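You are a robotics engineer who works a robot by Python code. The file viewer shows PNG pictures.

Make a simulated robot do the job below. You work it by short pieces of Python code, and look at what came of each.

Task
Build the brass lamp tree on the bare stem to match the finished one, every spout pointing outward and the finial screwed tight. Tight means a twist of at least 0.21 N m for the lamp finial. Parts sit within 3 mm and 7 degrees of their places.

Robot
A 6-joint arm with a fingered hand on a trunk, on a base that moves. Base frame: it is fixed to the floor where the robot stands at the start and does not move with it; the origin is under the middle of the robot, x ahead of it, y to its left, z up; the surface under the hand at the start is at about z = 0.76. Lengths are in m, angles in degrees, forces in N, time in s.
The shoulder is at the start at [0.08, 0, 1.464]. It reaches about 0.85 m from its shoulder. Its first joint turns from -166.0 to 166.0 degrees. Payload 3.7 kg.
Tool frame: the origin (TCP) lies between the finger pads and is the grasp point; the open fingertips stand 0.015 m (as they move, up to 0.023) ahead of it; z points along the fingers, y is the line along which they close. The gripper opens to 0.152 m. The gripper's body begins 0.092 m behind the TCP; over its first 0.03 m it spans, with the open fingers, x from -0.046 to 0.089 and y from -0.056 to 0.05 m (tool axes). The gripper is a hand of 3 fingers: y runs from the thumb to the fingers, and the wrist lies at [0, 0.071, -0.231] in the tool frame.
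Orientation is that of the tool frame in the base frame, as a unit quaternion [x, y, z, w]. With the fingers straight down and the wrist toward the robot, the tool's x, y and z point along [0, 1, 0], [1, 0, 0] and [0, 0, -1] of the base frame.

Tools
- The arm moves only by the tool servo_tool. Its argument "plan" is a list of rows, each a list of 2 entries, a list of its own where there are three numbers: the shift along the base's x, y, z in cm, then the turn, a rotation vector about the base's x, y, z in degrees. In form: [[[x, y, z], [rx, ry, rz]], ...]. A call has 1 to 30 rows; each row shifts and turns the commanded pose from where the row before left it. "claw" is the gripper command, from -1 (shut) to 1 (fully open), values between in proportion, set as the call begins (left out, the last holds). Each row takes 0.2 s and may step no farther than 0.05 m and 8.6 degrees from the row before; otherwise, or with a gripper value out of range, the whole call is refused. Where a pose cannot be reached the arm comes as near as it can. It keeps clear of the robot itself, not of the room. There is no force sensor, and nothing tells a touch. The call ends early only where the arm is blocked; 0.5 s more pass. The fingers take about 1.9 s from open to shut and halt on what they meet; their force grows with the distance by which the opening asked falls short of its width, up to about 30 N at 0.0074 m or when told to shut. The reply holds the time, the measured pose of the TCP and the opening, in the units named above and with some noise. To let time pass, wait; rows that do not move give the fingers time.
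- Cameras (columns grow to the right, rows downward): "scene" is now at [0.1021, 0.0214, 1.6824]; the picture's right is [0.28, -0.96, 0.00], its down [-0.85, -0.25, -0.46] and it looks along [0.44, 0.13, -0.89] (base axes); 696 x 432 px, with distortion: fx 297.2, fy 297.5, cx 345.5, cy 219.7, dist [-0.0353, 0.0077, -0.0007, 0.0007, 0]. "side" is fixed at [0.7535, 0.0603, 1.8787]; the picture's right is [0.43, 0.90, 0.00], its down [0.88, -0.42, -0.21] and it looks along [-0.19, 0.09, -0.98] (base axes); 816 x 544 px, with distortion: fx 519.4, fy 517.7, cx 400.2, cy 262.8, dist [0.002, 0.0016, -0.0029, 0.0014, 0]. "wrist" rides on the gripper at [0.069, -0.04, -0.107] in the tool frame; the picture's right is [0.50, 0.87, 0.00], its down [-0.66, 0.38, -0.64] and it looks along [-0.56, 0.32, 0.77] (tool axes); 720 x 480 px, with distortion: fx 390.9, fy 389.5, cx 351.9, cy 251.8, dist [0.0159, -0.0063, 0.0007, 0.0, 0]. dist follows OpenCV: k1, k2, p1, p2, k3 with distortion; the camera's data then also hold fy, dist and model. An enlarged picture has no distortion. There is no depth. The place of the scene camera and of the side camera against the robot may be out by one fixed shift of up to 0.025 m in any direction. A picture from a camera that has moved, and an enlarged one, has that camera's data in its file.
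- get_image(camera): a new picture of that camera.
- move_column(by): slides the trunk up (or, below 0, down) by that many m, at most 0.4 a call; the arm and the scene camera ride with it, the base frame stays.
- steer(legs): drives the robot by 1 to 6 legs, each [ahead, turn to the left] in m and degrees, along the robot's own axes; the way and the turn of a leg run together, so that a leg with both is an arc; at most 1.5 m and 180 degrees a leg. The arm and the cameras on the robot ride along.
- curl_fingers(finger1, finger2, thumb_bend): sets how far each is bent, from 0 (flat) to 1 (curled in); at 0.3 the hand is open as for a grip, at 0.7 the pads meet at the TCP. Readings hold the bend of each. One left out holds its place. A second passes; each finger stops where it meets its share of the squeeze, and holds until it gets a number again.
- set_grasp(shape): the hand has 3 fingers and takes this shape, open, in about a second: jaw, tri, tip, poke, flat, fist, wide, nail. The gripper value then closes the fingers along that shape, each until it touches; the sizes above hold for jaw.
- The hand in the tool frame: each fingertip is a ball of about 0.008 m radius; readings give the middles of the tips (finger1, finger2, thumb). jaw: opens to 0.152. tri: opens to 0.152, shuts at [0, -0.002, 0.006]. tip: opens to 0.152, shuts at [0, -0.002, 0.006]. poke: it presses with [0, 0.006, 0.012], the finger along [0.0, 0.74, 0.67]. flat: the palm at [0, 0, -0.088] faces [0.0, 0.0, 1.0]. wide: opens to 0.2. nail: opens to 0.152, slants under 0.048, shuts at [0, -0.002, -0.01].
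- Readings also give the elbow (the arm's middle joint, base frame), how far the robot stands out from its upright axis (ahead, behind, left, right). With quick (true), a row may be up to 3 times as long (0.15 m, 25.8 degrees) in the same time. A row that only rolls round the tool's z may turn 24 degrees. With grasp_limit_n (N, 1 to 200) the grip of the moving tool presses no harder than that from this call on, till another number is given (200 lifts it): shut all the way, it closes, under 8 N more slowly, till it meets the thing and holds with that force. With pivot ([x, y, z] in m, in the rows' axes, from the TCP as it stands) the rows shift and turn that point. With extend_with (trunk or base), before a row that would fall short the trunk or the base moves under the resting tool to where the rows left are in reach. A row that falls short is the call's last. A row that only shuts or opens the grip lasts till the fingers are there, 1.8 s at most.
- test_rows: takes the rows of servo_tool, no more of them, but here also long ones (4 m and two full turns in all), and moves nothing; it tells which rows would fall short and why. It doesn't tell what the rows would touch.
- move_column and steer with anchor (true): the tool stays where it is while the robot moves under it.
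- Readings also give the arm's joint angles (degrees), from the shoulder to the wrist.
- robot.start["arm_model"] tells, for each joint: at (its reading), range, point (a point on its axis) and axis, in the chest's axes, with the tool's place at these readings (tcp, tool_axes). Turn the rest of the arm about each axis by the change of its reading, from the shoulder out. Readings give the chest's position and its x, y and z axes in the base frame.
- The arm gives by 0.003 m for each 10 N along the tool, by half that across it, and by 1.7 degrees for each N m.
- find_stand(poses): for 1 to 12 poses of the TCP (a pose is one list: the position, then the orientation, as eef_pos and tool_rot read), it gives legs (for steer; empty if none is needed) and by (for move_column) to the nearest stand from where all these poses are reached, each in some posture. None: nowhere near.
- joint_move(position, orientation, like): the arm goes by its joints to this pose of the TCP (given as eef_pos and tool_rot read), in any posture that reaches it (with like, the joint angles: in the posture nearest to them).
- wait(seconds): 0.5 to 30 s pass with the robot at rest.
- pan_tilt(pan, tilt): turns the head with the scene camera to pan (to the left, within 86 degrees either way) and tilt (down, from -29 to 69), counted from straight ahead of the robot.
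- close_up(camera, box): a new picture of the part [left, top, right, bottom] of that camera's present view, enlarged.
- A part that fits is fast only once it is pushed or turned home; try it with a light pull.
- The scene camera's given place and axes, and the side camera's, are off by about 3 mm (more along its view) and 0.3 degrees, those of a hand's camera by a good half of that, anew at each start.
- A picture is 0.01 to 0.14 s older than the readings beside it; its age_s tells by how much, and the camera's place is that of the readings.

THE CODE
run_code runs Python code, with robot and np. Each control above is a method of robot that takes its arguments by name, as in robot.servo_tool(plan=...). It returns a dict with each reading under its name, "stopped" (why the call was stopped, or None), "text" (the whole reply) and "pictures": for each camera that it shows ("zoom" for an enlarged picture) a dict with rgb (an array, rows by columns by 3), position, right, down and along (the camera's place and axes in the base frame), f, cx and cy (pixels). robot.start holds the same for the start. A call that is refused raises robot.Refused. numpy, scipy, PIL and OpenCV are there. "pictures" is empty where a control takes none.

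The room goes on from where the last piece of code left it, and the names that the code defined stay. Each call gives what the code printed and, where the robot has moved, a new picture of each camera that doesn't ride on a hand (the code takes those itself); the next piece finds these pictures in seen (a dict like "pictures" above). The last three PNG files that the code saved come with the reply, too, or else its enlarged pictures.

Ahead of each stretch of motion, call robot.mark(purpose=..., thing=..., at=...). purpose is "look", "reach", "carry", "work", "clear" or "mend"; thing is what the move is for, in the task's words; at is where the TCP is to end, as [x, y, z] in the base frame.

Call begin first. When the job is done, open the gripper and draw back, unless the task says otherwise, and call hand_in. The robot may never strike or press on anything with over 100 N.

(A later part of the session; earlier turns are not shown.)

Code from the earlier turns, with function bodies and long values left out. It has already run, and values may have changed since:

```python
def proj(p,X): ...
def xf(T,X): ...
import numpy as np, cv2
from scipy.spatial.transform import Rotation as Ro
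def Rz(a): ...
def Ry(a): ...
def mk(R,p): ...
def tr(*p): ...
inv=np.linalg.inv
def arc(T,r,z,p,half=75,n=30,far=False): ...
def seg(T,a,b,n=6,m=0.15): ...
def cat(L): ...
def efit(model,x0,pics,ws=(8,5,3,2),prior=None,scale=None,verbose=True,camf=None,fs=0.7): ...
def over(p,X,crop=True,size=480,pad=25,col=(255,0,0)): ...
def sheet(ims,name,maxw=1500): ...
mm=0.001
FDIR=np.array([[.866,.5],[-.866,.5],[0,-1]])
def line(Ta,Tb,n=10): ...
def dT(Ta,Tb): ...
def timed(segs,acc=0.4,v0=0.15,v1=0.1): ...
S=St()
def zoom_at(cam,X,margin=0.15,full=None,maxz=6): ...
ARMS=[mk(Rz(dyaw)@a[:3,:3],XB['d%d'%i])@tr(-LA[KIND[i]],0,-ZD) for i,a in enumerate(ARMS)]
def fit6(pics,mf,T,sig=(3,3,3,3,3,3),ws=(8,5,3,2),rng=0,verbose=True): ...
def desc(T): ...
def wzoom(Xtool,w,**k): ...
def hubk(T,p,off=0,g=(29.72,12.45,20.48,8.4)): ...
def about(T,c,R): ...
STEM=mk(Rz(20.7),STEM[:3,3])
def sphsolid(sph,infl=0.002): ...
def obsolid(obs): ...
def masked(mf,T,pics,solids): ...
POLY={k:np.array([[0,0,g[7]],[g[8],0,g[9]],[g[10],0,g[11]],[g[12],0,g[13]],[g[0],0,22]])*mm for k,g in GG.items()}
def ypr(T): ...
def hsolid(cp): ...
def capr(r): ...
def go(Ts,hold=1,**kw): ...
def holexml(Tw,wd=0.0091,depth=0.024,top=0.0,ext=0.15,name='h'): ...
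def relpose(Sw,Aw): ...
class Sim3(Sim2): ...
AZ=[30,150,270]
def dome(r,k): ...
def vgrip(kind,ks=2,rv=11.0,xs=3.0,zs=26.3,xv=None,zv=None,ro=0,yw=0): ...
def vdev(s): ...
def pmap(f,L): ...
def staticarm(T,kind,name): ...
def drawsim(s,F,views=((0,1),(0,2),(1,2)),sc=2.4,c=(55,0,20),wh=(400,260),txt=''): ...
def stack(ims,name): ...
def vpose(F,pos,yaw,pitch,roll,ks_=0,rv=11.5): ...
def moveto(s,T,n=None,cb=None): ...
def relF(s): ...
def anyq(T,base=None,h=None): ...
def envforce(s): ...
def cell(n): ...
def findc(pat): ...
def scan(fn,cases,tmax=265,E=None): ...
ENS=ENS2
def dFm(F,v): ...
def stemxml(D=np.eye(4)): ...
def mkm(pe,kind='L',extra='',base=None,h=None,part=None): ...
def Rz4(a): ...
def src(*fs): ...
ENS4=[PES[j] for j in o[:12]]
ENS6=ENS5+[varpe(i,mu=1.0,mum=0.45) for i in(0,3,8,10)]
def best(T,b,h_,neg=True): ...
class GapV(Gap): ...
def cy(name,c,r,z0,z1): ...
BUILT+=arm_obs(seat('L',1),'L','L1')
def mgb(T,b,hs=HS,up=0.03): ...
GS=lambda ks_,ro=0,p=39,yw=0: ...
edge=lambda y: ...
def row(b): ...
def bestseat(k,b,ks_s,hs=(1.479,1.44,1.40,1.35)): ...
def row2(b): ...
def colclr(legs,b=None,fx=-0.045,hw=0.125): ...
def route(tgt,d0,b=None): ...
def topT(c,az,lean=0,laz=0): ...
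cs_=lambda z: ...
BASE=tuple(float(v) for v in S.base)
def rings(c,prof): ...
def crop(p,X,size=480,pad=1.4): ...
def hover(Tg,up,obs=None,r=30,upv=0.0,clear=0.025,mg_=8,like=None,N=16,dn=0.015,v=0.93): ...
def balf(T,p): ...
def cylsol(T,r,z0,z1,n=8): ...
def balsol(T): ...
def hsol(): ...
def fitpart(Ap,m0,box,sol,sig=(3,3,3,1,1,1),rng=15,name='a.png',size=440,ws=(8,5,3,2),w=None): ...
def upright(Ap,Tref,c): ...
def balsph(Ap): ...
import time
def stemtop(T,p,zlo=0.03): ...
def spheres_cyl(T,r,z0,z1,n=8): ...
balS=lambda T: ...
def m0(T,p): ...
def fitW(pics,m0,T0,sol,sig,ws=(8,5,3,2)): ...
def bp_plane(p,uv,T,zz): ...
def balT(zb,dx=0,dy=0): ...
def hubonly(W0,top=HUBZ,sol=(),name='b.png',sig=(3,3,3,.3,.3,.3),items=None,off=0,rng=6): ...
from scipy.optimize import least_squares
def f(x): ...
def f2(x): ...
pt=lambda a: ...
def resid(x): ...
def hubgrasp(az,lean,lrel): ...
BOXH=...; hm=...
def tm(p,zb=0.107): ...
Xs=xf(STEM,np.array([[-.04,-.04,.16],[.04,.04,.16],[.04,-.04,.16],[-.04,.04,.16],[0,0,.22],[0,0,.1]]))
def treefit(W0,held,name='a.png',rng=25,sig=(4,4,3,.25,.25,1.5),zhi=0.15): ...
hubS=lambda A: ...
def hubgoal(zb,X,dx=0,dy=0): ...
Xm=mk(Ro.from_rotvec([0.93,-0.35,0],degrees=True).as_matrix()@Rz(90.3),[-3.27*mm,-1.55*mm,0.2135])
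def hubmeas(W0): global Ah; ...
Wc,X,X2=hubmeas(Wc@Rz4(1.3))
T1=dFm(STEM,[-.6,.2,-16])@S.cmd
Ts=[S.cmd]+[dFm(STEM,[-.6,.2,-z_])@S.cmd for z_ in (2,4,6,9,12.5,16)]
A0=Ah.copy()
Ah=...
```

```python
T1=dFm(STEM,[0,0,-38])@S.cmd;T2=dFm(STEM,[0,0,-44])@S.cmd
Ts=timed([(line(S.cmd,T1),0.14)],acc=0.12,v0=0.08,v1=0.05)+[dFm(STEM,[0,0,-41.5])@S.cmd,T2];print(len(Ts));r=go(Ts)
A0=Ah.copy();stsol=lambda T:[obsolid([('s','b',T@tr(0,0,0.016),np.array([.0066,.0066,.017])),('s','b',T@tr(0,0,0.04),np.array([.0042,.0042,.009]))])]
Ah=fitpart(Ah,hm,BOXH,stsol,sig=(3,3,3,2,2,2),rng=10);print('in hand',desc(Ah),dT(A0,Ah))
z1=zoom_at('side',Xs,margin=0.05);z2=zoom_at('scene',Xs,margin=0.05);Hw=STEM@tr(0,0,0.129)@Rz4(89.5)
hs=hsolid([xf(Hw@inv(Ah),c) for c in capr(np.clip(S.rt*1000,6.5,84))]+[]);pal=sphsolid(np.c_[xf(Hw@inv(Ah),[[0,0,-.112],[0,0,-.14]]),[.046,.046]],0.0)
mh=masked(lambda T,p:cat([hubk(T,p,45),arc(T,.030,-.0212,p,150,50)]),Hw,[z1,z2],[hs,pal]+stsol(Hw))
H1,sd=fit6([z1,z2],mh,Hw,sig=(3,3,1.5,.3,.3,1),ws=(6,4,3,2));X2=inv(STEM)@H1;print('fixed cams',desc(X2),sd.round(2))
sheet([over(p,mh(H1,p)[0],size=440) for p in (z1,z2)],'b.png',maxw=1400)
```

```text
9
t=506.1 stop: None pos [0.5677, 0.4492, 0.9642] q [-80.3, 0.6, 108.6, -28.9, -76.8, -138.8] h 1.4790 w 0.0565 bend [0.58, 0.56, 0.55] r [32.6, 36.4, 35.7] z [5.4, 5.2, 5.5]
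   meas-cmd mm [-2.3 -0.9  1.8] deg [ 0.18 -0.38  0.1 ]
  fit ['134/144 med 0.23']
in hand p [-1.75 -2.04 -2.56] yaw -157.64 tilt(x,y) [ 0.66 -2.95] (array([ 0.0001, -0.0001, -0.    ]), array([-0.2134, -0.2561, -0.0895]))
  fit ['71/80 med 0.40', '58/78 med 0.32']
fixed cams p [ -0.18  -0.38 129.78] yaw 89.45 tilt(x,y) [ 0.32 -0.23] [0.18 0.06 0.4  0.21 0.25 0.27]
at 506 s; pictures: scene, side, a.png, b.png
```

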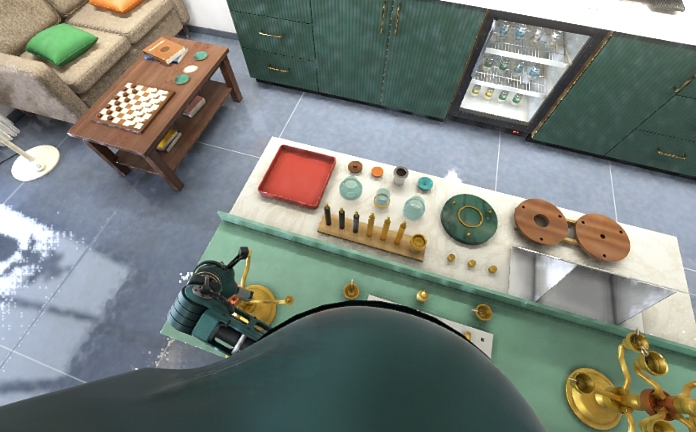

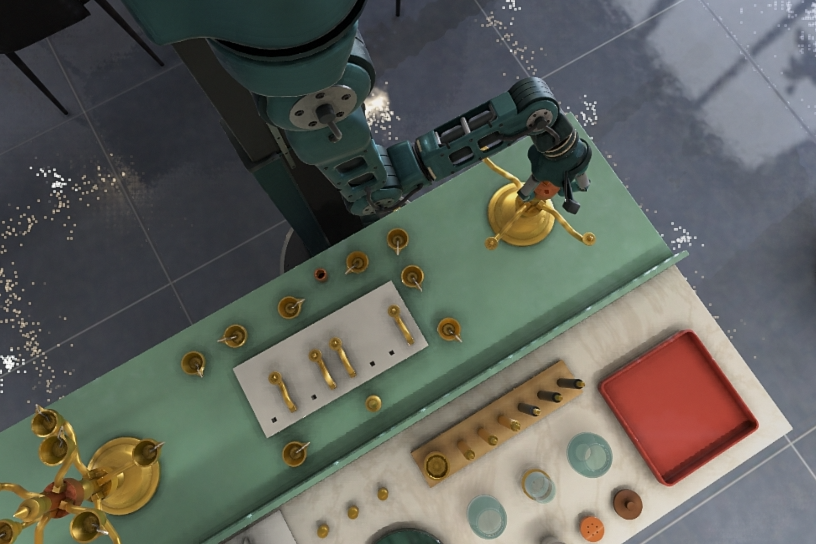

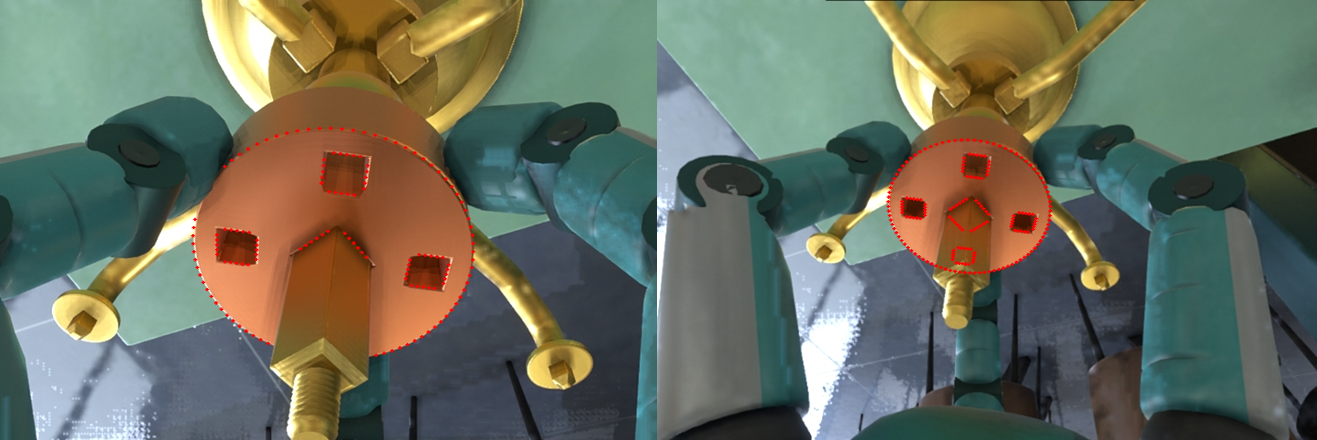

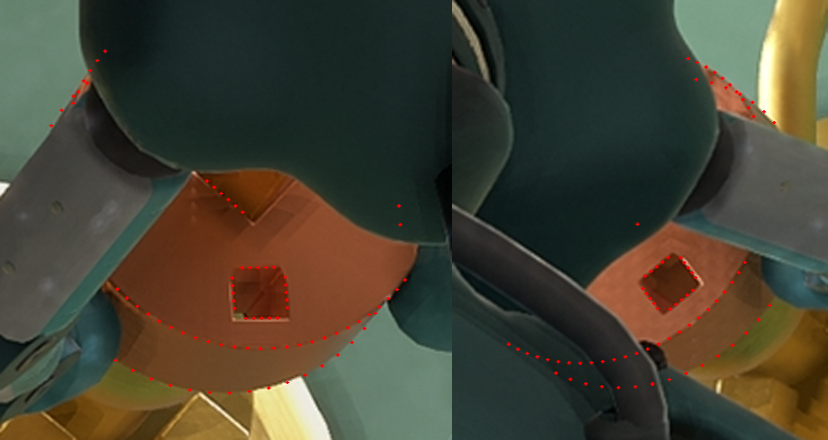

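```python
w=robot.get_image(camera='wrist')['pictures']['wrist']
zt=wzoom(xf(Ah,np.array([[-.012,-.012,0],[.012,.012,0],[-.012,.012,0],[.012,-.012,0],[-.005,.005,.05],[.005,-.005,.05]])),w)
def stm(x,p):
    T=Ah@tr(x[0]*mm,x[1]*mm,0)@Rz4(x[2]);h=x[4]/2*mm;c=xf(inv(T),p['position'])[0];cs=[(h,h),(-h,h),(-h,-h),(h,-h)];ns=[(0,1),(-1,0),(0,-1),(1,0)];vis=[(c[0]*n[0]+c[1]*n[1])>0.012 for n in ns];L=[]
    for i in range(4):
        if vis[i] or vis[i-1]: L.append(seg(T,cs[i]+(0.002,),cs[i]+(x[3]*mm-0.001,),24,0.02))
        if vis[i]: L.append(seg(T,cs[i]+(x[3]*mm,),cs[(i+1)%4]+(x[3]*mm,),14,0.1))
    return cat(L)
x,sd=efit(stm,[0,0,0,31,12],[zt],ws=(8,5,3,2));print(x.round(2),sd.round(2))
sheet([over(zt,stm(x,zt)[0],crop=False,size=900)],'a.png',maxw=1400)
```

```text
fit ['0/100 med -1.00']
[67.78 70.82  0.68 76.95 26.84] [0. 0. 0. 0. 0.]
at 506 s; pictures: a.png
```

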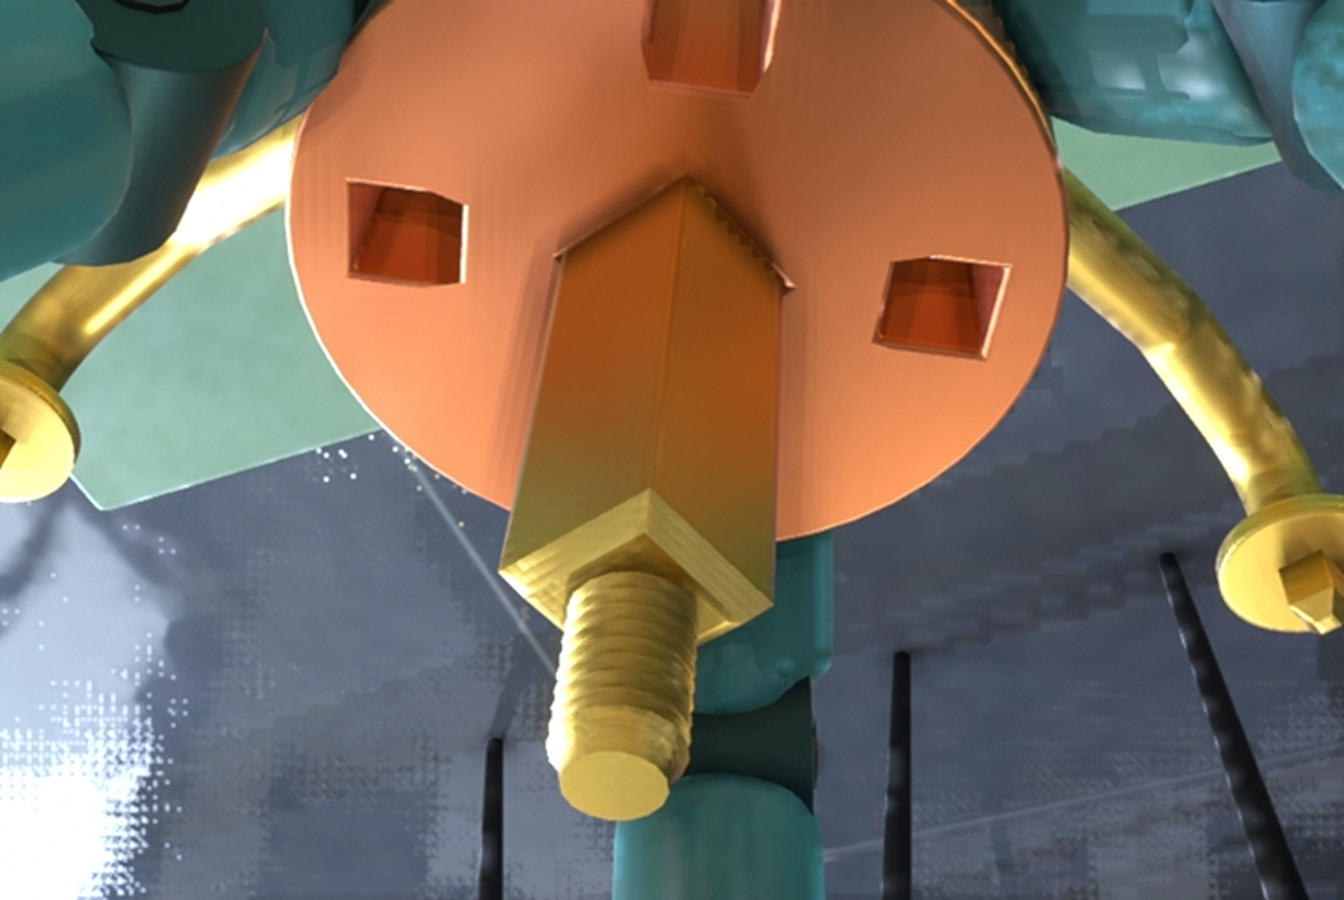

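```python
s_=zt['rgb'].shape[1]/1344
uv=(np.array([[650,487],[499,571],[774,604],[614,787]])+0.5)*s_-0.5
c=xf(inv(Ah),zt['position'])[0];print(c)
sx,sy=np.sign(c[:2])
def f(x):
    T=Ah@tr(x[0]*mm,x[1]*mm,0)@Rz4(x[2]);h=6*mm;Q=proj(zt,xf(T,[[sx*h,sy*h,x[3]*mm],[sx*h,-sy*h,x[3]*mm],[-sx*h,sy*h,x[3]*mm],[0,0,x[4]*mm]]))
    if Q[1,0]>Q[2,0]: Q=Q[[0,2,1,3]]
    return (Q-uv).ravel()
r_=least_squares(f,[0,0,0,31,48]);print(r_.x.round(2),r_.fun.round(2))
Tq=Ah@tr(r_.x[0]*mm,r_.x[1]*mm,0)@Rz4(r_.x[2])
print('hub yaw in map frame',desc(inv(STEM)@S.cmd@Ah))
```

```text
[-0.0535 -0.0561  0.1077]
[ 0.28  0.05  0.12 33.3  48.29] [ 0.19 -0.07 -0.26  0.17 -0.3  -0.14  0.33  0.04]
hub yaw in map frame p [  2.2    0.44 126.49] yaw 89.29 tilt(x,y) [ 0.24 -0.24]
at 506 s; pictures: none, as the robot has not moved
```

```python
BUILT.append(('hubC','c',STEM[:2,3],0.03,STEM[2,3]+0.107,STEM[2,3]+0.129))
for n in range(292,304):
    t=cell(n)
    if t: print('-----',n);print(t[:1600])
```

```text
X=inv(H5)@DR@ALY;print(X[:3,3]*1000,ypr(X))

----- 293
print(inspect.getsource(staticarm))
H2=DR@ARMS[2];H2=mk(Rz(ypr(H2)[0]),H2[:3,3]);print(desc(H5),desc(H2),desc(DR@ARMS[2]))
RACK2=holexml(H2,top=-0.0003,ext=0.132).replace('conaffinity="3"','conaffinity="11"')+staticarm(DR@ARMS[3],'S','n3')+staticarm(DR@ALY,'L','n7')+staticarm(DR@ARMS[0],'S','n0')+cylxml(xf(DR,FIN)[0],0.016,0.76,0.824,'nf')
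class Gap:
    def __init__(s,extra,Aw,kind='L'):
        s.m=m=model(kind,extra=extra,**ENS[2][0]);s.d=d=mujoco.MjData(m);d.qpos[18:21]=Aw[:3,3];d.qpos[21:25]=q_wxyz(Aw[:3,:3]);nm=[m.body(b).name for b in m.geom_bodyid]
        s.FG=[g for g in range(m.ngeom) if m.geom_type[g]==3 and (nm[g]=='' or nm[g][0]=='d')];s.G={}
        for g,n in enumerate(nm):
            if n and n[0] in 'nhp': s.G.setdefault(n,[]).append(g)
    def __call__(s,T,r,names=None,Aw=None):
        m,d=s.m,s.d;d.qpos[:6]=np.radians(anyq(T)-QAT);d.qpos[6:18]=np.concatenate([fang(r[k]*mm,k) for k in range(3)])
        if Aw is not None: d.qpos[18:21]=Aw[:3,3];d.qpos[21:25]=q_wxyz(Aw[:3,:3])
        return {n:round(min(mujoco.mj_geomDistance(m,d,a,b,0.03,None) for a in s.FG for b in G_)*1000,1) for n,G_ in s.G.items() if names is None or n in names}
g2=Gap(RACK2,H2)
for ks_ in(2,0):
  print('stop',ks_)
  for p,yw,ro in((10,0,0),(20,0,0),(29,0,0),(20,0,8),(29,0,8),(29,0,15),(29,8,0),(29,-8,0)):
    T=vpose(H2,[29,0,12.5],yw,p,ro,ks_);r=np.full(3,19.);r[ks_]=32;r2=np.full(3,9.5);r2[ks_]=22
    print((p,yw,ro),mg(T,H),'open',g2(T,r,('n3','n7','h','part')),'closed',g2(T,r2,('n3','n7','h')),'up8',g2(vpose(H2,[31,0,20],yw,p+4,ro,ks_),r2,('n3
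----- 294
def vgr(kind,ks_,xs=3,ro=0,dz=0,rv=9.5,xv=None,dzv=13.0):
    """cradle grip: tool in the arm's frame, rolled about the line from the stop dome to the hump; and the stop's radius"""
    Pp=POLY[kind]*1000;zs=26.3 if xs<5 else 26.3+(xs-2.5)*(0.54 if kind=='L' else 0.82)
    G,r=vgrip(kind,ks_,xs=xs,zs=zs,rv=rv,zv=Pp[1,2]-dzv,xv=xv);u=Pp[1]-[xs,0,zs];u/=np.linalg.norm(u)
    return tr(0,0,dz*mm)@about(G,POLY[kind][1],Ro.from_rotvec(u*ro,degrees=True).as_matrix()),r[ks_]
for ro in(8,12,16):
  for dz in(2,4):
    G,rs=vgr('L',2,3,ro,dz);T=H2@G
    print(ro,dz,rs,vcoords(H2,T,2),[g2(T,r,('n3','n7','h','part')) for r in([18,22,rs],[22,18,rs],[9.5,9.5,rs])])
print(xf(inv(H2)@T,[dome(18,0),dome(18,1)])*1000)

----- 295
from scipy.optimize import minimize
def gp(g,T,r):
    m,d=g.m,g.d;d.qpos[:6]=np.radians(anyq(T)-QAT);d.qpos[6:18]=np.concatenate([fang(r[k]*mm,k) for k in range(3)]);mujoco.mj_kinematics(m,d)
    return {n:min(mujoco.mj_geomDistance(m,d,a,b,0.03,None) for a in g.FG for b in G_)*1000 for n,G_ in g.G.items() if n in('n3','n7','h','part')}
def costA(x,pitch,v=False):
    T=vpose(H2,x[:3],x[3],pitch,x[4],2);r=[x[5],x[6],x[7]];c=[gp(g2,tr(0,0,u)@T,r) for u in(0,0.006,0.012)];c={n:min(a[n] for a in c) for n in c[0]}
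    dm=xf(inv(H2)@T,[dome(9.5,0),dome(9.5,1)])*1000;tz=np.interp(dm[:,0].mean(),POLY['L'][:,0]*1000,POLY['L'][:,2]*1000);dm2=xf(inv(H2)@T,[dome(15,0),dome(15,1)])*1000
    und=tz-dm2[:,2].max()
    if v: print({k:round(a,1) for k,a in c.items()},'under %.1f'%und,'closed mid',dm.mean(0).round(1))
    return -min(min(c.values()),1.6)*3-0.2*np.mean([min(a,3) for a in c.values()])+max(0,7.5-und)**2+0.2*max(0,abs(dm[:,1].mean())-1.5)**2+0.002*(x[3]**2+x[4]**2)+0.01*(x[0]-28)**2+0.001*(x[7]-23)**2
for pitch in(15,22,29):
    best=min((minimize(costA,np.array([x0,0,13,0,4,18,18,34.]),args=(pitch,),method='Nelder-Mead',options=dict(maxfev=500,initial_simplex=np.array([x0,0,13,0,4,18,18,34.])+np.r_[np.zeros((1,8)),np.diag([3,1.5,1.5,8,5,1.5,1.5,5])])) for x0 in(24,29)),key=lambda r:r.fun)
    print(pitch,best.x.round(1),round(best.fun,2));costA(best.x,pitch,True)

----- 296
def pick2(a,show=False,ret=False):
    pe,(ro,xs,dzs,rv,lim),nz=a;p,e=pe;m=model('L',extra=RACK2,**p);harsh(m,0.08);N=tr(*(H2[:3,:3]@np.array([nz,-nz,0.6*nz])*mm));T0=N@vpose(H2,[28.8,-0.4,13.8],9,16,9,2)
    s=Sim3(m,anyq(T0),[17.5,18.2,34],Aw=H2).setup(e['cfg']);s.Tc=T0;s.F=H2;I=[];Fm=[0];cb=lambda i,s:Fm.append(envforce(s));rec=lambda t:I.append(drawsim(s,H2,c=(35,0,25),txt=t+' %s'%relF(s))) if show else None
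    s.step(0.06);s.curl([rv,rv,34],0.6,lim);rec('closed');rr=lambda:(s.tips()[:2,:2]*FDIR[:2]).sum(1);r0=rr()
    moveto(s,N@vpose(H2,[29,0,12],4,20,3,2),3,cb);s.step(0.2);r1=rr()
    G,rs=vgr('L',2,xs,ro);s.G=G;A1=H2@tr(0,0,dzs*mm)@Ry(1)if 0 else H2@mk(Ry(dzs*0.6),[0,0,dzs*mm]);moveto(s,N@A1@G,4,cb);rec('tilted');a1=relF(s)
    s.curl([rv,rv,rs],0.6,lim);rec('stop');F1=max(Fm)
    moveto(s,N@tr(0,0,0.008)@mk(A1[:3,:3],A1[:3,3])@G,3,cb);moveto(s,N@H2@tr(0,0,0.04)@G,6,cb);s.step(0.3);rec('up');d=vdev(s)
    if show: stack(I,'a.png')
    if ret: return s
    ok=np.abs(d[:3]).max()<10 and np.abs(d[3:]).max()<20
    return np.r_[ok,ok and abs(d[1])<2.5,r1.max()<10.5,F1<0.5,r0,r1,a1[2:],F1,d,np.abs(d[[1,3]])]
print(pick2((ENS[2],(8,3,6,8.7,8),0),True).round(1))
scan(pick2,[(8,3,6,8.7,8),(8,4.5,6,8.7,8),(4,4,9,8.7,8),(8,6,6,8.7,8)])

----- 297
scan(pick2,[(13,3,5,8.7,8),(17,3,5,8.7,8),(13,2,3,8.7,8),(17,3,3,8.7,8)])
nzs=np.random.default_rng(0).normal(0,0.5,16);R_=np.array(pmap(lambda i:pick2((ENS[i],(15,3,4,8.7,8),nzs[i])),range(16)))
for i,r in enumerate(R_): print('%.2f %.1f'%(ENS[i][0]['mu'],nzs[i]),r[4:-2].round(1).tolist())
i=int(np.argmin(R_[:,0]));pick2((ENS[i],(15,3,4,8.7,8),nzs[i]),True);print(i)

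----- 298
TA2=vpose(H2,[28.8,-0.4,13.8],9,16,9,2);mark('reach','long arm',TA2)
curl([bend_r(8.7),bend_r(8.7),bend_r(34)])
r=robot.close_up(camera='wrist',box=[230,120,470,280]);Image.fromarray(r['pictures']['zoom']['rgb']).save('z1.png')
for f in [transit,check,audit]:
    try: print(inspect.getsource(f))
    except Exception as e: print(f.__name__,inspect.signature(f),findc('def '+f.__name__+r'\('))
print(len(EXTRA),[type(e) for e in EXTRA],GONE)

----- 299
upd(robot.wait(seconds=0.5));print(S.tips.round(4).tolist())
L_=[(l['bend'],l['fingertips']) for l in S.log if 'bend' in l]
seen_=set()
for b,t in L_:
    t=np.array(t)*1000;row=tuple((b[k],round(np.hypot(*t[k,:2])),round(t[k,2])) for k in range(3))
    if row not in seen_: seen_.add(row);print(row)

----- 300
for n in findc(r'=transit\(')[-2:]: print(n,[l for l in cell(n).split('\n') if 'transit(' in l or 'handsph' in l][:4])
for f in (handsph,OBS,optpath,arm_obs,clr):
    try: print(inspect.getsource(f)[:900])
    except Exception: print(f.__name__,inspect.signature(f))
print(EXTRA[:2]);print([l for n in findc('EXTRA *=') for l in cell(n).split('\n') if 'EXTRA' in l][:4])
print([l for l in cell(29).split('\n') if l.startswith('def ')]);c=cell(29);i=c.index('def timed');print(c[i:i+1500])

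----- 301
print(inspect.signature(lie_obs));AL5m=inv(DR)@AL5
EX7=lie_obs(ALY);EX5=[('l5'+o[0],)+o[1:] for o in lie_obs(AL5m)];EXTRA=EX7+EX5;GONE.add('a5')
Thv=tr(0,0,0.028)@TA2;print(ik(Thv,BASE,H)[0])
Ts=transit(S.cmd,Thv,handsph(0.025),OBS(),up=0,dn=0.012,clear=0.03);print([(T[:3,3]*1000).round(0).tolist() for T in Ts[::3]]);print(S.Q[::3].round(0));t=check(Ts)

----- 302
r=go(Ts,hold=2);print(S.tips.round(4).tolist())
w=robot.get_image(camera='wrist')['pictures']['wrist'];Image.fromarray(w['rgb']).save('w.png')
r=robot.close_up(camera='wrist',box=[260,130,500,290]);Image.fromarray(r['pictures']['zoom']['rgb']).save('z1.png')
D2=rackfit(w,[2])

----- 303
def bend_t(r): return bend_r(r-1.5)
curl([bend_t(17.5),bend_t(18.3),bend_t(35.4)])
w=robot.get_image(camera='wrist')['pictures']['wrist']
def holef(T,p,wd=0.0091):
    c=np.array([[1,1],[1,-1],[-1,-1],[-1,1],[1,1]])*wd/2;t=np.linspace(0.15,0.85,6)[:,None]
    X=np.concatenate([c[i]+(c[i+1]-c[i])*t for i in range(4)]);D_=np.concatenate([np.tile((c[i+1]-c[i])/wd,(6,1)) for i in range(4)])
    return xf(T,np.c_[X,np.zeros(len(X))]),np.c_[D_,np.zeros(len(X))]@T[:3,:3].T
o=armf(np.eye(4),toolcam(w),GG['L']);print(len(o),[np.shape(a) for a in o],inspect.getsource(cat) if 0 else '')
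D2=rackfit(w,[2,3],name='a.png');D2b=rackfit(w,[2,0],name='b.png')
at 506 s; pictures: none, as the robot has not moved
```

```python
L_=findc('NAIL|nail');print(L_)
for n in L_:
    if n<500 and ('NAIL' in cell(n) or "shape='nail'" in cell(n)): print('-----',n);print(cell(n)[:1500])
```

```text
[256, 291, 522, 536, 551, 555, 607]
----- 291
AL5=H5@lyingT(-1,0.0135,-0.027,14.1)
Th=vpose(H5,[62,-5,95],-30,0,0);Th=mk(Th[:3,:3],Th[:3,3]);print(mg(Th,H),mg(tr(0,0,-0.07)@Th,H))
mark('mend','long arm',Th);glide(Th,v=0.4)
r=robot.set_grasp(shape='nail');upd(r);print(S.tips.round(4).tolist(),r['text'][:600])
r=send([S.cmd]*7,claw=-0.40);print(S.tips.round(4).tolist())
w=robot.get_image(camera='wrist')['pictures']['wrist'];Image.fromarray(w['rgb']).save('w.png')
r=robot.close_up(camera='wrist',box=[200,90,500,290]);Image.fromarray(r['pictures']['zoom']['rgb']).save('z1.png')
at 506 s; pictures: none, as the robot has not moved
```

```python
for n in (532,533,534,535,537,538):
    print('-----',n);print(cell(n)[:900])
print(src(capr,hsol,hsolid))
for l in S.log[-90:]:
    if 'fingertips' in l:
        t=np.array(l['fingertips'])*1000
        if t[:,2].min()<2: print(l.get('time'),l.get('bend'),t.round(1).tolist(),l.get('opening'))
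```

```text
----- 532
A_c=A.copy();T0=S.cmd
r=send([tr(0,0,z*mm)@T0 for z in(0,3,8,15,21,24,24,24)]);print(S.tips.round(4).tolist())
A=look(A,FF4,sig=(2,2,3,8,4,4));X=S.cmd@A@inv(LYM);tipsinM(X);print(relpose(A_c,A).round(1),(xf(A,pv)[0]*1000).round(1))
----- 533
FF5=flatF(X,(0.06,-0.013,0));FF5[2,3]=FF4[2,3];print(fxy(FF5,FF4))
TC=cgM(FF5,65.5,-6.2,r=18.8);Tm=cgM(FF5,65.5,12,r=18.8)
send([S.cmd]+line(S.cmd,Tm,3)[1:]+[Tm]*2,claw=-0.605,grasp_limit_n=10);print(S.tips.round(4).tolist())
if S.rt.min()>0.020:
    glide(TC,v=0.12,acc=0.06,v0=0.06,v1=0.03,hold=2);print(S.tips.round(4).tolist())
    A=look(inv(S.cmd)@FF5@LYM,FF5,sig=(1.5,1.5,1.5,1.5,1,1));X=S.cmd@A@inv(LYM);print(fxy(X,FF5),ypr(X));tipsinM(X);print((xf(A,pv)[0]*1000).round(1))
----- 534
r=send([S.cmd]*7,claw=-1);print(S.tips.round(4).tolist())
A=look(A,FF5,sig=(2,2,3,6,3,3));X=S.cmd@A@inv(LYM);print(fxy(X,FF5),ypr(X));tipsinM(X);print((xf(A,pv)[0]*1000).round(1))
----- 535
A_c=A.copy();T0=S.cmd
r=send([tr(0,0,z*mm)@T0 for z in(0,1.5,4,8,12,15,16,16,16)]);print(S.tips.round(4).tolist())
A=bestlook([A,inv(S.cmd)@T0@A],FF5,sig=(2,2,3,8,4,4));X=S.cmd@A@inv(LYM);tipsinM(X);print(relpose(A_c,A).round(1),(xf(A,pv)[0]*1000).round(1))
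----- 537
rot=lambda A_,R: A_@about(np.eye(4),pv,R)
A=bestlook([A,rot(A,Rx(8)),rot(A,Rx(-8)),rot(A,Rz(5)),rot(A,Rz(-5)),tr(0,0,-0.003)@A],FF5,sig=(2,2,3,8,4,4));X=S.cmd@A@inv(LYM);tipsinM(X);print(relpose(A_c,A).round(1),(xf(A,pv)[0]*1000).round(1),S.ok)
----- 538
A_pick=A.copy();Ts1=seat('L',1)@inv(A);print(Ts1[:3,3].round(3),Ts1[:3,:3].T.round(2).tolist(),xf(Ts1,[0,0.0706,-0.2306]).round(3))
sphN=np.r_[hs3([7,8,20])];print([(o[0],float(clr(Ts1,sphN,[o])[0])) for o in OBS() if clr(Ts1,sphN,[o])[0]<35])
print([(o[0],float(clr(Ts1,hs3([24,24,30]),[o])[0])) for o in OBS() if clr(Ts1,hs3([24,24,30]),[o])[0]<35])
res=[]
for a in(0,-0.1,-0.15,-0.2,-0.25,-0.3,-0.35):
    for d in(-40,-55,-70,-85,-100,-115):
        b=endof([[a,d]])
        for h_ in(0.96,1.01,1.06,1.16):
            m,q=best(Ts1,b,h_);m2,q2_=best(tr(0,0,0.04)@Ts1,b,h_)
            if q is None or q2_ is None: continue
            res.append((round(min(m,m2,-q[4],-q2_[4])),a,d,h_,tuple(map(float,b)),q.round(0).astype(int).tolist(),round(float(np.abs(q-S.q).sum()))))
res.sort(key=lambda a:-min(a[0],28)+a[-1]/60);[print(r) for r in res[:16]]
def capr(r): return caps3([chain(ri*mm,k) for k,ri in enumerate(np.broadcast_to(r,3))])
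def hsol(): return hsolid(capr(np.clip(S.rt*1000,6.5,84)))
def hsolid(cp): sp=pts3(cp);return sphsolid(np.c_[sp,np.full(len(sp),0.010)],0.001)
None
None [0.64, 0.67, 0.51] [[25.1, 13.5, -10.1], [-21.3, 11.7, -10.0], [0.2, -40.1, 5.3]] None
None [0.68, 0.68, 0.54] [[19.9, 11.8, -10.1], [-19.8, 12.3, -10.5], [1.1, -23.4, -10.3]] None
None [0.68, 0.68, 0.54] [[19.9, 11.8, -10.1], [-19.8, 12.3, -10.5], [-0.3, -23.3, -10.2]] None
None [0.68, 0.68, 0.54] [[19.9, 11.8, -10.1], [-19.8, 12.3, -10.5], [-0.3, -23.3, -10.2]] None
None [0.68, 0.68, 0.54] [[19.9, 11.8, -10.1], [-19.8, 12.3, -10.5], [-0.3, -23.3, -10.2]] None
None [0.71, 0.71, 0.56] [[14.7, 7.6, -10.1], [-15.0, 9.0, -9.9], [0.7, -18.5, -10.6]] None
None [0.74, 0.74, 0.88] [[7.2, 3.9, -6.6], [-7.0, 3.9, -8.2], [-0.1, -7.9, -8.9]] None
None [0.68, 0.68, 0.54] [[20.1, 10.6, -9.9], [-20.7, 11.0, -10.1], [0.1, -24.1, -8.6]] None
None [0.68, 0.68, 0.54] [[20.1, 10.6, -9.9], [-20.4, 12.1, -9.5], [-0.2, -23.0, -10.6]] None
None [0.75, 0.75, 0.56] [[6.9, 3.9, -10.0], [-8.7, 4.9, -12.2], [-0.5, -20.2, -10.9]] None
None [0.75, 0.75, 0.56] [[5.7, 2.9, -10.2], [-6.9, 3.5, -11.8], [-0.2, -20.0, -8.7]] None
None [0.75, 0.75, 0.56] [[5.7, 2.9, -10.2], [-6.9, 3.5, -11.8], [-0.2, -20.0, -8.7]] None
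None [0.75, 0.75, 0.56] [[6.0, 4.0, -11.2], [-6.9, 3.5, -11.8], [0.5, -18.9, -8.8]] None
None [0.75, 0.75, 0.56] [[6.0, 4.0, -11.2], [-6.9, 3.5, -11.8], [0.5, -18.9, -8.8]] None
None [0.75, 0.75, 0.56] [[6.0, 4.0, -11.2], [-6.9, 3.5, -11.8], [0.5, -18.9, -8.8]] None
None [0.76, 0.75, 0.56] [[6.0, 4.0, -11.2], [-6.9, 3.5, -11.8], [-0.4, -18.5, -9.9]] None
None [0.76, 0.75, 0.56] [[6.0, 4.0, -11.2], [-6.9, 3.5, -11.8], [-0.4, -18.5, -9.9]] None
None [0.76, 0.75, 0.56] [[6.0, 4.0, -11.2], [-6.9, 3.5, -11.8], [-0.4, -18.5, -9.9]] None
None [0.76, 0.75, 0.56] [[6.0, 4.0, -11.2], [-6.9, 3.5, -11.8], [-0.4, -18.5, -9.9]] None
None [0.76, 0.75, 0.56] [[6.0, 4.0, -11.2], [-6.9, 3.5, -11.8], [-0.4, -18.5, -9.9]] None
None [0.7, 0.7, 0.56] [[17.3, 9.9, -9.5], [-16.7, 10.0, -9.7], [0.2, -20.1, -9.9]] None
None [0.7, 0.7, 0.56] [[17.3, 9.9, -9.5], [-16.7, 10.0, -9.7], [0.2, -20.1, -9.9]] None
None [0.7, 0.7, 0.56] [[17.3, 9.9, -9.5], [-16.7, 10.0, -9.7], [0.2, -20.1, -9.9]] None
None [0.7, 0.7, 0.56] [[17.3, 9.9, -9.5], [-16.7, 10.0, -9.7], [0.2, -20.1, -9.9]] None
at 506 s; pictures: none, as the robot has not moved
```

```python
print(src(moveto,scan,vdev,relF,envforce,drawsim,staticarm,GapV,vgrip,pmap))
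print(POLY['S']*1000,[ (j,desc(ARMS[j])) for j in (0,3,4,6)],AZ,len(ENS),len(ENS4),len(ENS6))
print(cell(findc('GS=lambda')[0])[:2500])
```

```text
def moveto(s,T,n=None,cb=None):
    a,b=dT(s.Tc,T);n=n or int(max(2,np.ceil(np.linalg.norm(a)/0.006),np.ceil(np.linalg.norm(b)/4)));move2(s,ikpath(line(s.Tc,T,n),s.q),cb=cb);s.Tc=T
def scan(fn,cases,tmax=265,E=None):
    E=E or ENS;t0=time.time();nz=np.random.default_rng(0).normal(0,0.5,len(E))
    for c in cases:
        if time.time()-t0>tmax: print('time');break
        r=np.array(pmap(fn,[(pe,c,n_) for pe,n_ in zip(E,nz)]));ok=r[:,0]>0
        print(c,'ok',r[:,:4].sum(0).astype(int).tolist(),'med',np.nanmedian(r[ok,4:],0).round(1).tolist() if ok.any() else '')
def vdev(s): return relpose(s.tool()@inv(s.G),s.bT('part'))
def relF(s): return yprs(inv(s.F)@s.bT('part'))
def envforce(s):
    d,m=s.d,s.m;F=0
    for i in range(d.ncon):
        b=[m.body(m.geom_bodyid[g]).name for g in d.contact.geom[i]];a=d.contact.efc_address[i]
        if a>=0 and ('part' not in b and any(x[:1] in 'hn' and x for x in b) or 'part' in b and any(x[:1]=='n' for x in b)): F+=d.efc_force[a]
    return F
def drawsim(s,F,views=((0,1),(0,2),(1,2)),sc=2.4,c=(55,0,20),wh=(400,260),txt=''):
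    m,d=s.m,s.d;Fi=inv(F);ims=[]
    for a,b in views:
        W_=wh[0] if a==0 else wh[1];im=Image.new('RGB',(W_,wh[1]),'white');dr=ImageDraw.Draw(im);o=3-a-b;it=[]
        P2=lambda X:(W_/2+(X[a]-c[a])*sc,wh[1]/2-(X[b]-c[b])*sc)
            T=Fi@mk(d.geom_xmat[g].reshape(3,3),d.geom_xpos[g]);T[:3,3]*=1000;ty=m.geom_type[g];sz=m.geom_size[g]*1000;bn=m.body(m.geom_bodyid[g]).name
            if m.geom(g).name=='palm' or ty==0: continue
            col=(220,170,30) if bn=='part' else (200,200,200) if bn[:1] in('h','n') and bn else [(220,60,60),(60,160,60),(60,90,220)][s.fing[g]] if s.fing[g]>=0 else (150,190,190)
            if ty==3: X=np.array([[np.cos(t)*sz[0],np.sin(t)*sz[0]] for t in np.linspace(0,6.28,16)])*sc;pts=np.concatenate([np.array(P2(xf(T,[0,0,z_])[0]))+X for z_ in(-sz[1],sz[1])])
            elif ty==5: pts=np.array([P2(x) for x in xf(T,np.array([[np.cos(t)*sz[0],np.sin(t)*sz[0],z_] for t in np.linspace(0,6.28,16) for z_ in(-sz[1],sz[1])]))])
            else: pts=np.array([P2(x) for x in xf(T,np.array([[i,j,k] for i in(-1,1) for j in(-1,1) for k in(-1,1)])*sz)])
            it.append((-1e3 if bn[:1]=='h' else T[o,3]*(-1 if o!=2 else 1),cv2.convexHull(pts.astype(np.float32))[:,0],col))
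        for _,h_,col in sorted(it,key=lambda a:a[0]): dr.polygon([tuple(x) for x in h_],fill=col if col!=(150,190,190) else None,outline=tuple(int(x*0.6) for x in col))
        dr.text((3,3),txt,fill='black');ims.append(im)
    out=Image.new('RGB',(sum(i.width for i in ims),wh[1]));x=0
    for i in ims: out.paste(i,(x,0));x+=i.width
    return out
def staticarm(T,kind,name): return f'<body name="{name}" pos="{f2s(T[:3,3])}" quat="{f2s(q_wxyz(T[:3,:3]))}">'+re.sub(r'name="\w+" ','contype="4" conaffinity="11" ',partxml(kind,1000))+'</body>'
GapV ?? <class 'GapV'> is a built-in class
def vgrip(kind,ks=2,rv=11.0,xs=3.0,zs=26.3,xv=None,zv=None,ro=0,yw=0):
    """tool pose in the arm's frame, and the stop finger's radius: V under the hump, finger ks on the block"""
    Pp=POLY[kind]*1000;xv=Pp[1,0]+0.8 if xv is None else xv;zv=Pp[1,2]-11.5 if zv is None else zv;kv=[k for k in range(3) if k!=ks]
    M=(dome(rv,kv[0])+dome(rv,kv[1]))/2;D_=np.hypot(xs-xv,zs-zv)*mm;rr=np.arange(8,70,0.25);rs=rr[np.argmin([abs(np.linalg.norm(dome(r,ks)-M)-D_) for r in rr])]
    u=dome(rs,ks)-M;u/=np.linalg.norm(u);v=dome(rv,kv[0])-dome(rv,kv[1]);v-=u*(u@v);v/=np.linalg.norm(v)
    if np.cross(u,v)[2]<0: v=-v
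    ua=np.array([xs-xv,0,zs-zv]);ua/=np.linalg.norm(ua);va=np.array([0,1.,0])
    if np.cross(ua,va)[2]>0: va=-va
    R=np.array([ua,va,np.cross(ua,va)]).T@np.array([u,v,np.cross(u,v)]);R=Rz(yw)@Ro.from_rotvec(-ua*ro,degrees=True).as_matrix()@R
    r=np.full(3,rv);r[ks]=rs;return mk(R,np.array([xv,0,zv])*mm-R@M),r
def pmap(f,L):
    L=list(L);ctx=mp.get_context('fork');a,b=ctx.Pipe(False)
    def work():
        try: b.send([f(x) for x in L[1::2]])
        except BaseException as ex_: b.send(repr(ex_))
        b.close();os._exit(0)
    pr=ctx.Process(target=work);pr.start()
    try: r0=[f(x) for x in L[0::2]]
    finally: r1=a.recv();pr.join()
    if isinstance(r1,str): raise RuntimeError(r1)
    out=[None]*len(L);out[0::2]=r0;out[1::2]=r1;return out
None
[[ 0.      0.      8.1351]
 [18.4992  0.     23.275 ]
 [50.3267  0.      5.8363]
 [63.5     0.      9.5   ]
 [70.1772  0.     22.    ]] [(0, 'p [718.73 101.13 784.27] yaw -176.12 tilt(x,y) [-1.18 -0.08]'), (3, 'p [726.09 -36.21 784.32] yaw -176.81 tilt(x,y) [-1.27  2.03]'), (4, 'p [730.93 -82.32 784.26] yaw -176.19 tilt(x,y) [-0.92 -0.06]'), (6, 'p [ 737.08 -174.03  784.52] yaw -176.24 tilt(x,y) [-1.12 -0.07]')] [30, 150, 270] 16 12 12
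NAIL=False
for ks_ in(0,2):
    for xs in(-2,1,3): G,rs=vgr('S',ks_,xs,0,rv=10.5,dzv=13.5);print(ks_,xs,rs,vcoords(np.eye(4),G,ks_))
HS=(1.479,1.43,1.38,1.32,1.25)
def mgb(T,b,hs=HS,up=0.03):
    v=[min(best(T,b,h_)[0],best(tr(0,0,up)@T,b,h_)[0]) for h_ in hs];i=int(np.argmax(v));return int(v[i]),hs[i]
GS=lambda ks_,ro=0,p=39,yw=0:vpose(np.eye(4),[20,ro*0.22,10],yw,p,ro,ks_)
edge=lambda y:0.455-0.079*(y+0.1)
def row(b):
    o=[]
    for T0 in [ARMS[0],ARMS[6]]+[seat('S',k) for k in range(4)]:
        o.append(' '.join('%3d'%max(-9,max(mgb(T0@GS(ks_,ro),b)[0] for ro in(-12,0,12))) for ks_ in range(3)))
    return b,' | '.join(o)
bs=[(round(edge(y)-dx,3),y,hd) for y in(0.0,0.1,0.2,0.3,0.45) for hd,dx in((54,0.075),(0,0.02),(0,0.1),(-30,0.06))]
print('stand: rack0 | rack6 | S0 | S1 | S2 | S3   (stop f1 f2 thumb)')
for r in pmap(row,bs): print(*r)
at 506 s; pictures: none, as the robot has not moved
```

```python
SYAW=-0.5
def seatS(k): return STEM@Rz4(SYAW+90*k+45)@tr(0.0205,0,0.129)
HS2=(1.479,1.44,1.40,1.36,1.30)
for nm,T0 in [('lane%d'%j,ARMS[j]) for j in (0,3,4,6)]+[('S%d'%k,seatS(k)) for k in range(4)]:
    print(nm)
    for ks_ in range(3):
        print('   stop',ks_,' | '.join('ro%3d '%ro+' '.join('%3d'%max(-9,min(best(T0@GS(ks_,ro),BASE,h)[0],best(tr(0,0,.03)@T0@GS(ks_,ro),BASE,h)[0])) for h in HS2) for ro in (-10,0,10)),(lambda q:None if q is None else q.round(0).astype(int).tolist())(best(T0@GS(ks_,0),BASE,1.479)[1]))
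```

```text
lane0
   stop 0 ro-10  20  14   7   1  -7 | ro  0  -5  -9  -9  -9  -9 | ro 10  -9  -9  -9  -9  -9 [40, -23, 86, 37, -77, -3]
   stop 1 ro-10  -9  -9  -9  -9  -9 | ro  0  -9  -9  -9  -9  -9 | ro 10   1  -7  -9  -9  -9 [-27, -25, 87, -40, -71, -3]
   stop 2 ro-10  36  32  27  19   8 | ro  0  -9  -9  -9  -9  -9 | ro 10  -9  -9  -9  -9  -9 [46, -27, 67, 122, -55, 33]
lane3
   stop 0 ro-10   8   0  -6  -9  -9 | ro  0  16   8   1  -6  -9 | ro 10  26  18  10   3  -9 [67, -7, 75, 27, -92, -22]
   stop 1 ro-10  28  21  17  16  10 | ro  0  -2  -9  -9  -9  -9 | ro 10  -9  -9  -9  -9  -9 [42, -22, 86, -34, -32, -63]
   stop 2 ro-10  32  31  29  28  26 | ro  0  34  33  32  31  25 | ro 10  37  36  35  34  24 [87, -11, 58, 86, -80, 46]
lane4
   stop 0 ro-10   7  -1  -9  -9  -9 | ro  0  12   4  -3  -9  -9 | ro 10  21  12   5  -2  -9 [71, 2, 65, 25, -95, -26]
   stop 1 ro-10  51  46  36  28  16 | ro  0  47  41  35  26  13 | ro 10  18  10   4   1   0 [56, -16, 82, -14, -30, -93]
   stop 2 ro-10  16  30  28  27  24 | ro  0  26  32  30  29  27 | ro 10  32  34  33  32  29 [88, -2, 50, 85, -81, 49]
lane6
   stop 0 ro-10  -9   3  -6  -9  -9 | ro  0   7   6  -2  -9  -9 | ro 10  21  12   3  -4  -9 [76, 22, 35, 23, -88, -34]
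   stop 1 ro-10  50  51  48  40  27 | ro  0  55  55  45  36  25 | ro 10  56  53  44  35  23 [69, -3, 71, 2, -30, -116]
   stop 2 ro-10  -9   9  27  26  23 | ro  0  -9  23  29  28  25 | ro 10  -2  32  31  30  27 None
S0
   stop 0 ro-10  -9   0  -7  -9  -9 | ro  0  -2  -1  -8  -9  -9 | ro 10   6  -1  -8  -9  -9 [-74, 53, 20, -29, -96, -115]
   stop 1 ro-10  11   3  -3  -9  -9 | ro  0  10   3  -2  -7  -9 | ro 10   5   4   0  -5  -9 [-61, 43, 40, 34, -97, 133]
   stop 2 ro-10  -9  -9  -9  -9  -9 | ro  0  -9  -9  -9  -9  -9 | ro 10  -9  -9  -9  -9  -9 None
S1
   stop 0 ro-10  -7  -2   2   8   2 | ro  0   0   3   7   4  -4 | ro 10   3   7   4  -1  -9 [-98, 13, 92, -32, -85, 173]
   stop 1 ro-10  -9  -9  -9  -9  -9 | ro  0  -9  -9  -9  -9  -9 | ro 10  -9  -9  -9  -9  -9 [-89, 33, 60, 5, -130, 73]
   stop 2 ro-10  -9  -9  -9  -9  -9 | ro  0  -9  -9  -9  -9  -9 | ro 10  -9  -9  -9  -9  -9 [-101, 37, 38, -64, -125, -62]
S2
   stop 0 ro-10  18  11   4  -2  -9 | ro  0  17  10   2  -6  -9 | ro 10  16   9   0  -9  -9 [-63, -16, 124, 33, -90, 56]
   stop 1 ro-10   2  -5  -9  -9  -9 | ro  0  -1  -8  -9  -9  -9 | ro 10  -5  -9  -9  -9  -9 [-94, -9, 118, -40, -112, -29]
   stop 2 ro-10  23  14   6  -1  -9 | ro  0  23  15   7   0  -9 | ro 10  25  16   9   1  -8 [-91, -27, 117, -70, -33, -107]
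S3
   stop 0 ro-10  -9  -9  -9  -9  -9 | ro  0  -9  -9  -9  -9  -9 | ro 10  -9  -9  -9  -9  -9 [-48, 23, 77, 10, -136, -49]
   stop 1 ro-10  21  13   5  -1  -9 | ro  0  19  22  14   5  -6 | ro 10  13  17  19  14   2 [-44, 2, 106, 23, -79, -153]
   stop 2 ro-10   0  -2  -2  -2  -2 | ro  0   0  -1  -2  -2  -1 | ro 10   0  -1  -1  -1  -1 [-35, 17, 72, 77, -115, 84]
at 506 s; pictures: none, as the robot has not moved
```

```python
F6=mk(Rz(ypr(ARMS[6])[0]),ARMS[6][:3,3]);RK6=holexml(F6,top=-0.0003,ext=0.132).replace('conaffinity="3"','conaffinity="11"')
def rvec(ks_,rv,rs): r=np.full(3,float(rv));r[ks_]=rs;return list(r)
gS=GapV(RK6,'S')
SEATX=lambda k,nb=(1,3): stemxml()+cy('ns2',STEM[:2,3],0.004,STEM[2,3]+.162,STEM[2,3]+.1775)+cy('h',STEM[:2,3],0.03,STEM[2,3]+.107,STEM[2,3]+.129)+''.join(staticarm(seatS((k+j)%4),'S','n%d'%j) for j in nb)
gT=GapV(SEATX(3),'S')
for p,xv,zv in((30,20,10.5),(39,20,10.5),(45,20,10.5),(50,20,10.5),(39,21.5,10.5)):
    G=vpose(np.eye(4),[xv,0,zv],0,p,0,1)
    print(p,xv,zv,'open',gS(F6@G,rvec(1,19,30),None,F6),'closed',gS(F6@G,rvec(1,9.5,30),None,F6))
    for rs in (14,17,20,23): print('    rs',rs,(xf(G,dome(rs,1))[0]*1000).round(1),'part',gS(F6@G,rvec(1,25,rs),('part',),F6),'seat',gT(seatS(3)@G,rvec(1,10,rs),('ns','ns2','n1','n3')))
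```

```text
30 20 10.5 open {'part': 5.4, 'h': -0.8} closed {'part': -2.1, 'h': 1.5}
    rs 14 [ 0.4 -0.3 21.4] part {'part': -5.4} seat {'ns': -0.9, 'ns2': 1.0, 'n1': 12.3, 'n3': 12.1}
    rs 17 [-2.2 -0.3 22.9] part {'part': -3.6} seat {'ns': -3.0, 'ns2': -1.6, 'n1': 11.0, 'n3': 10.7}
    rs 20 [-4.8 -0.3 24.4] part {'part': -2.1} seat {'ns': -5.0, 'ns2': -4.2, 'n1': 10.0, 'n3': 9.7}
    rs 23 [-7.4 -0.3 26. ] part {'part': -0.4} seat {'ns': -7.0, 'ns2': -6.5, 'n1': 9.5, 'n3': 9.2}
39 20 10.5 open {'part': 5.8, 'h': -1.2} closed {'part': -2.0, 'h': 1.7}
    rs 14 [ 2.4 -0.3 24.3] part {'part': -4.3} seat {'ns': 3.6, 'ns2': 6.3, 'n1': 14.4, 'n3': 14.2}
    rs 17 [ 0.  -0.3 26.2] part {'part': -1.4} seat {'ns': 1.5, 'ns2': 4.0, 'n1': 13.5, 'n3': 13.3}
    rs 20 [-2.3 -0.3 28.1] part {'part': 1.6} seat {'ns': -0.5, 'ns2': 1.9, 'n1': 13.0, 'n3': 12.7}
    rs 23 [-4.6 -0.3 30. ] part {'part': 3.6} seat {'ns': -2.6, 'ns2': -0.0, 'n1': 12.8, 'n3': 12.6}
45 20 10.5 open {'part': 6.0, 'h': -1.5} closed {'part': -2.0, 'h': 1.9}
    rs 14 [ 3.9 -0.3 26.1] part {'part': -3.9} seat {'ns': 6.2, 'ns2': 10.2, 'n1': 16.1, 'n3': 15.9}
    rs 17 [ 1.8 -0.3 28.2] part {'part': -0.9} seat {'ns': 4.1, 'ns2': 8.1, 'n1': 15.5, 'n3': 15.3}
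    rs 20 [-0.3 -0.3 30.4] part {'part': 2.1} seat {'ns': 2.1, 'ns2': 6.1, 'n1': 15.3, 'n3': 15.0}
    rs 23 [-2.5 -0.3 32.5] part {'part': 5.1} seat {'ns': 0.0, 'ns2': 4.2, 'n1': 15.4, 'n3': 15.2}
50 20 10.5 open {'part': 6.2, 'h': -1.7} closed {'part': -1.9, 'h': 2.0}
    rs 14 [ 5.3 -0.3 27.4] part {'part': -3.8} seat {'ns': 7.8, 'ns2': 12.5, 'n1': 17.7, 'n3': 17.5}
    rs 17 [ 3.4 -0.3 29.7] part {'part': -0.8} seat {'ns': 5.9, 'ns2': 10.4, 'n1': 17.3, 'n3': 17.1}
    rs 20 [ 1.5 -0.3 32.1] part {'part': 2.3} seat {'ns': 4.0, 'ns2': 8.4, 'n1': 17.3, 'n3': 17.1}
    rs 23 [-0.4 -0.3 34.4] part {'part': 5.3} seat {'ns': 2.1, 'ns2': 6.4, 'n1': 17.6, 'n3': 17.4}
39 21.5 10.5 open {'part': 5.5, 'h': -1.2} closed {'part': -2.3, 'h': 1.7}
    rs 14 [ 3.9 -0.3 24.3] part {'part': -5.3} seat {'ns': 5.1, 'ns2': 7.8, 'n1': 15.5, 'n3': 15.3}
    rs 17 [ 1.5 -0.3 26.2] part {'part': -2.3} seat {'ns': 3.0, 'ns2': 5.5, 'n1': 14.5, 'n3': 14.3}
    rs 20 [-0.8 -0.3 28.1] part {'part': 0.6} seat {'ns': 1.0, 'ns2': 3.3, 'n1': 13.8, 'n3': 13.6}
    rs 23 [-3.1 -0.3 30. ] part {'part': 3.6} seat {'ns': -1.1, 'ns2': 1.5, 'n1': 13.5, 'n3': 13.3}
at 506 s; pictures: none, as the robot has not moved
```

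```python
def pickS(a,show=False,ret=False):
    pe,(p0,p1,xv,zv,rs,ro,ks_,dp,lim),nz=a;p,e=pe;m=mkm(pe,'S',RK6);N=tr(*(F6[:3,:3]@np.array([nz,-nz,0.6*nz])*mm))
    T0=N@vpose(F6,[xv,ro*0.22,zv+1.0],0,p0,ro,ks_);s=Sim3(m,anyq(T0),rvec(ks_,17,30),Aw=F6).setup(e['cfg']);s.Tc=T0;s.F=F6;I=[];Fm=[0];cb=lambda i,s:Fm.append(envforce(s))
    rec=lambda t:I.append(drawsim(s,F6,c=(25,0,25),txt=t+' %s'%relF(s))) if show else None
    s.step(0.06);s.curl(rvec(ks_,8.7,30),0.6,lim);rec('closed');kv=[k for k in range(3) if k!=ks_];rr=lambda:(s.tips()[kv,:2]*FDIR[kv]).sum(1);r0=rr()
    G=vpose(np.eye(4),[xv,ro*0.22,zv],0,p1,ro,ks_);s.G=G
    if p1!=p0: moveto(s,N@F6@G,3,cb)
    s.curl(rvec(ks_,8.7,rs),0.6,lim);rec('stop');a1=relpose(F6,s.bT('part'))
    hp=xf(F6,POLY['S'][1])[0];R_=F6[:3,:3];T1=tr(0,0,0.008)@about(N@F6@G,hp,R_@Ry(-dp)@R_.T)
    moveto(s,T1,3,cb);moveto(s,tr(0,0,0.03)@T1,5,cb);s.step(0.3);rec('up');d=vdev(s);u=relpose(F6,s.bT('part'));A1=inv(s.tool())@s.bT('part');F1=max(Fm)
    for v in ([0.03,0.02,0.0],[-0.03,0.02,0.01],[0,-0.04,0.0]): moveto(s,tr(v)@s.Tc,2)
    s.step(0.3);rec('shaken');d2=relpose(A1,inv(s.tool())@s.bT('part'))
    if show: stack(I,'a.png')
    if ret: return s
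    ok=np.abs(d[:3]).max()<12 and np.abs(d[3:]).max()<25 and u[2]>25
    return np.r_[ok,ok and np.abs(d2[3:]).max()<3,ok and np.abs(d[3:]).max()<10,F1<0.5,r0,rr(),d,np.abs(d2[3:]).max()]
t0=time.time();print(pickS((ENS6[0],(45,45,20,10.5,20,0,1,3,8),0),True).round(1),time.time()-t0)
scan(pickS,[(45,45,20,10.5,20,0,1,3,8),(45,45,20,10.5,18,0,1,3,8),(50,50,20,10.5,19,0,1,3,8),(39,39,20,10.5,19,0,1,3,8)],E=ENS6)
```

```text
[ 1.   1.   1.   1.   8.7  9.5  8.9  9.  -1.3  0.3  2.9 -1.9  2.5 -2.5  0.9] 0.431776762008667
Traceback (most recent call last):
  File "code614", line 18, in <module>
    scan(pickS,[(45,45,20,10.5,20,0,1,3,8),(45,45,20,10.5,18,0,1,3,8),(50,50,20,10.5,19,0,1,3,8),(39,39,20,10.5,19,0,1,3,8)],E=ENS6)
    ~~~~^^^^^^^^^^^^^^^^^^^^^^^^^^^^^^^^^^^^^^^^^^^^^^^^^^^^^^^^^^^^^^^^^^^^^^^^^^^^^^^^^^^^^^^^^^^^^^^^^^^^^^^^^^^^^^^^^^^^^^^^^^^^
  File "code269", line 22, in scan
    r=np.array(pmap(fn,[(pe,c,n_) for pe,n_ in zip(E,nz)]));ok=r[:,0]>0
               ~~~~^^^^^^^^^^^^^^^^^^^^^^^^^^^^^^^^^^^^^^^
  File "code237", line 2, in pmap
    L=list(L);ctx=mp.get_context('fork');a,b=ctx.Pipe(False)
                  ^^^^^^^^^^^^^^
AttributeError: 'list' object has no attribute 'get_context'
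at 506 s; pictures: a.png
```

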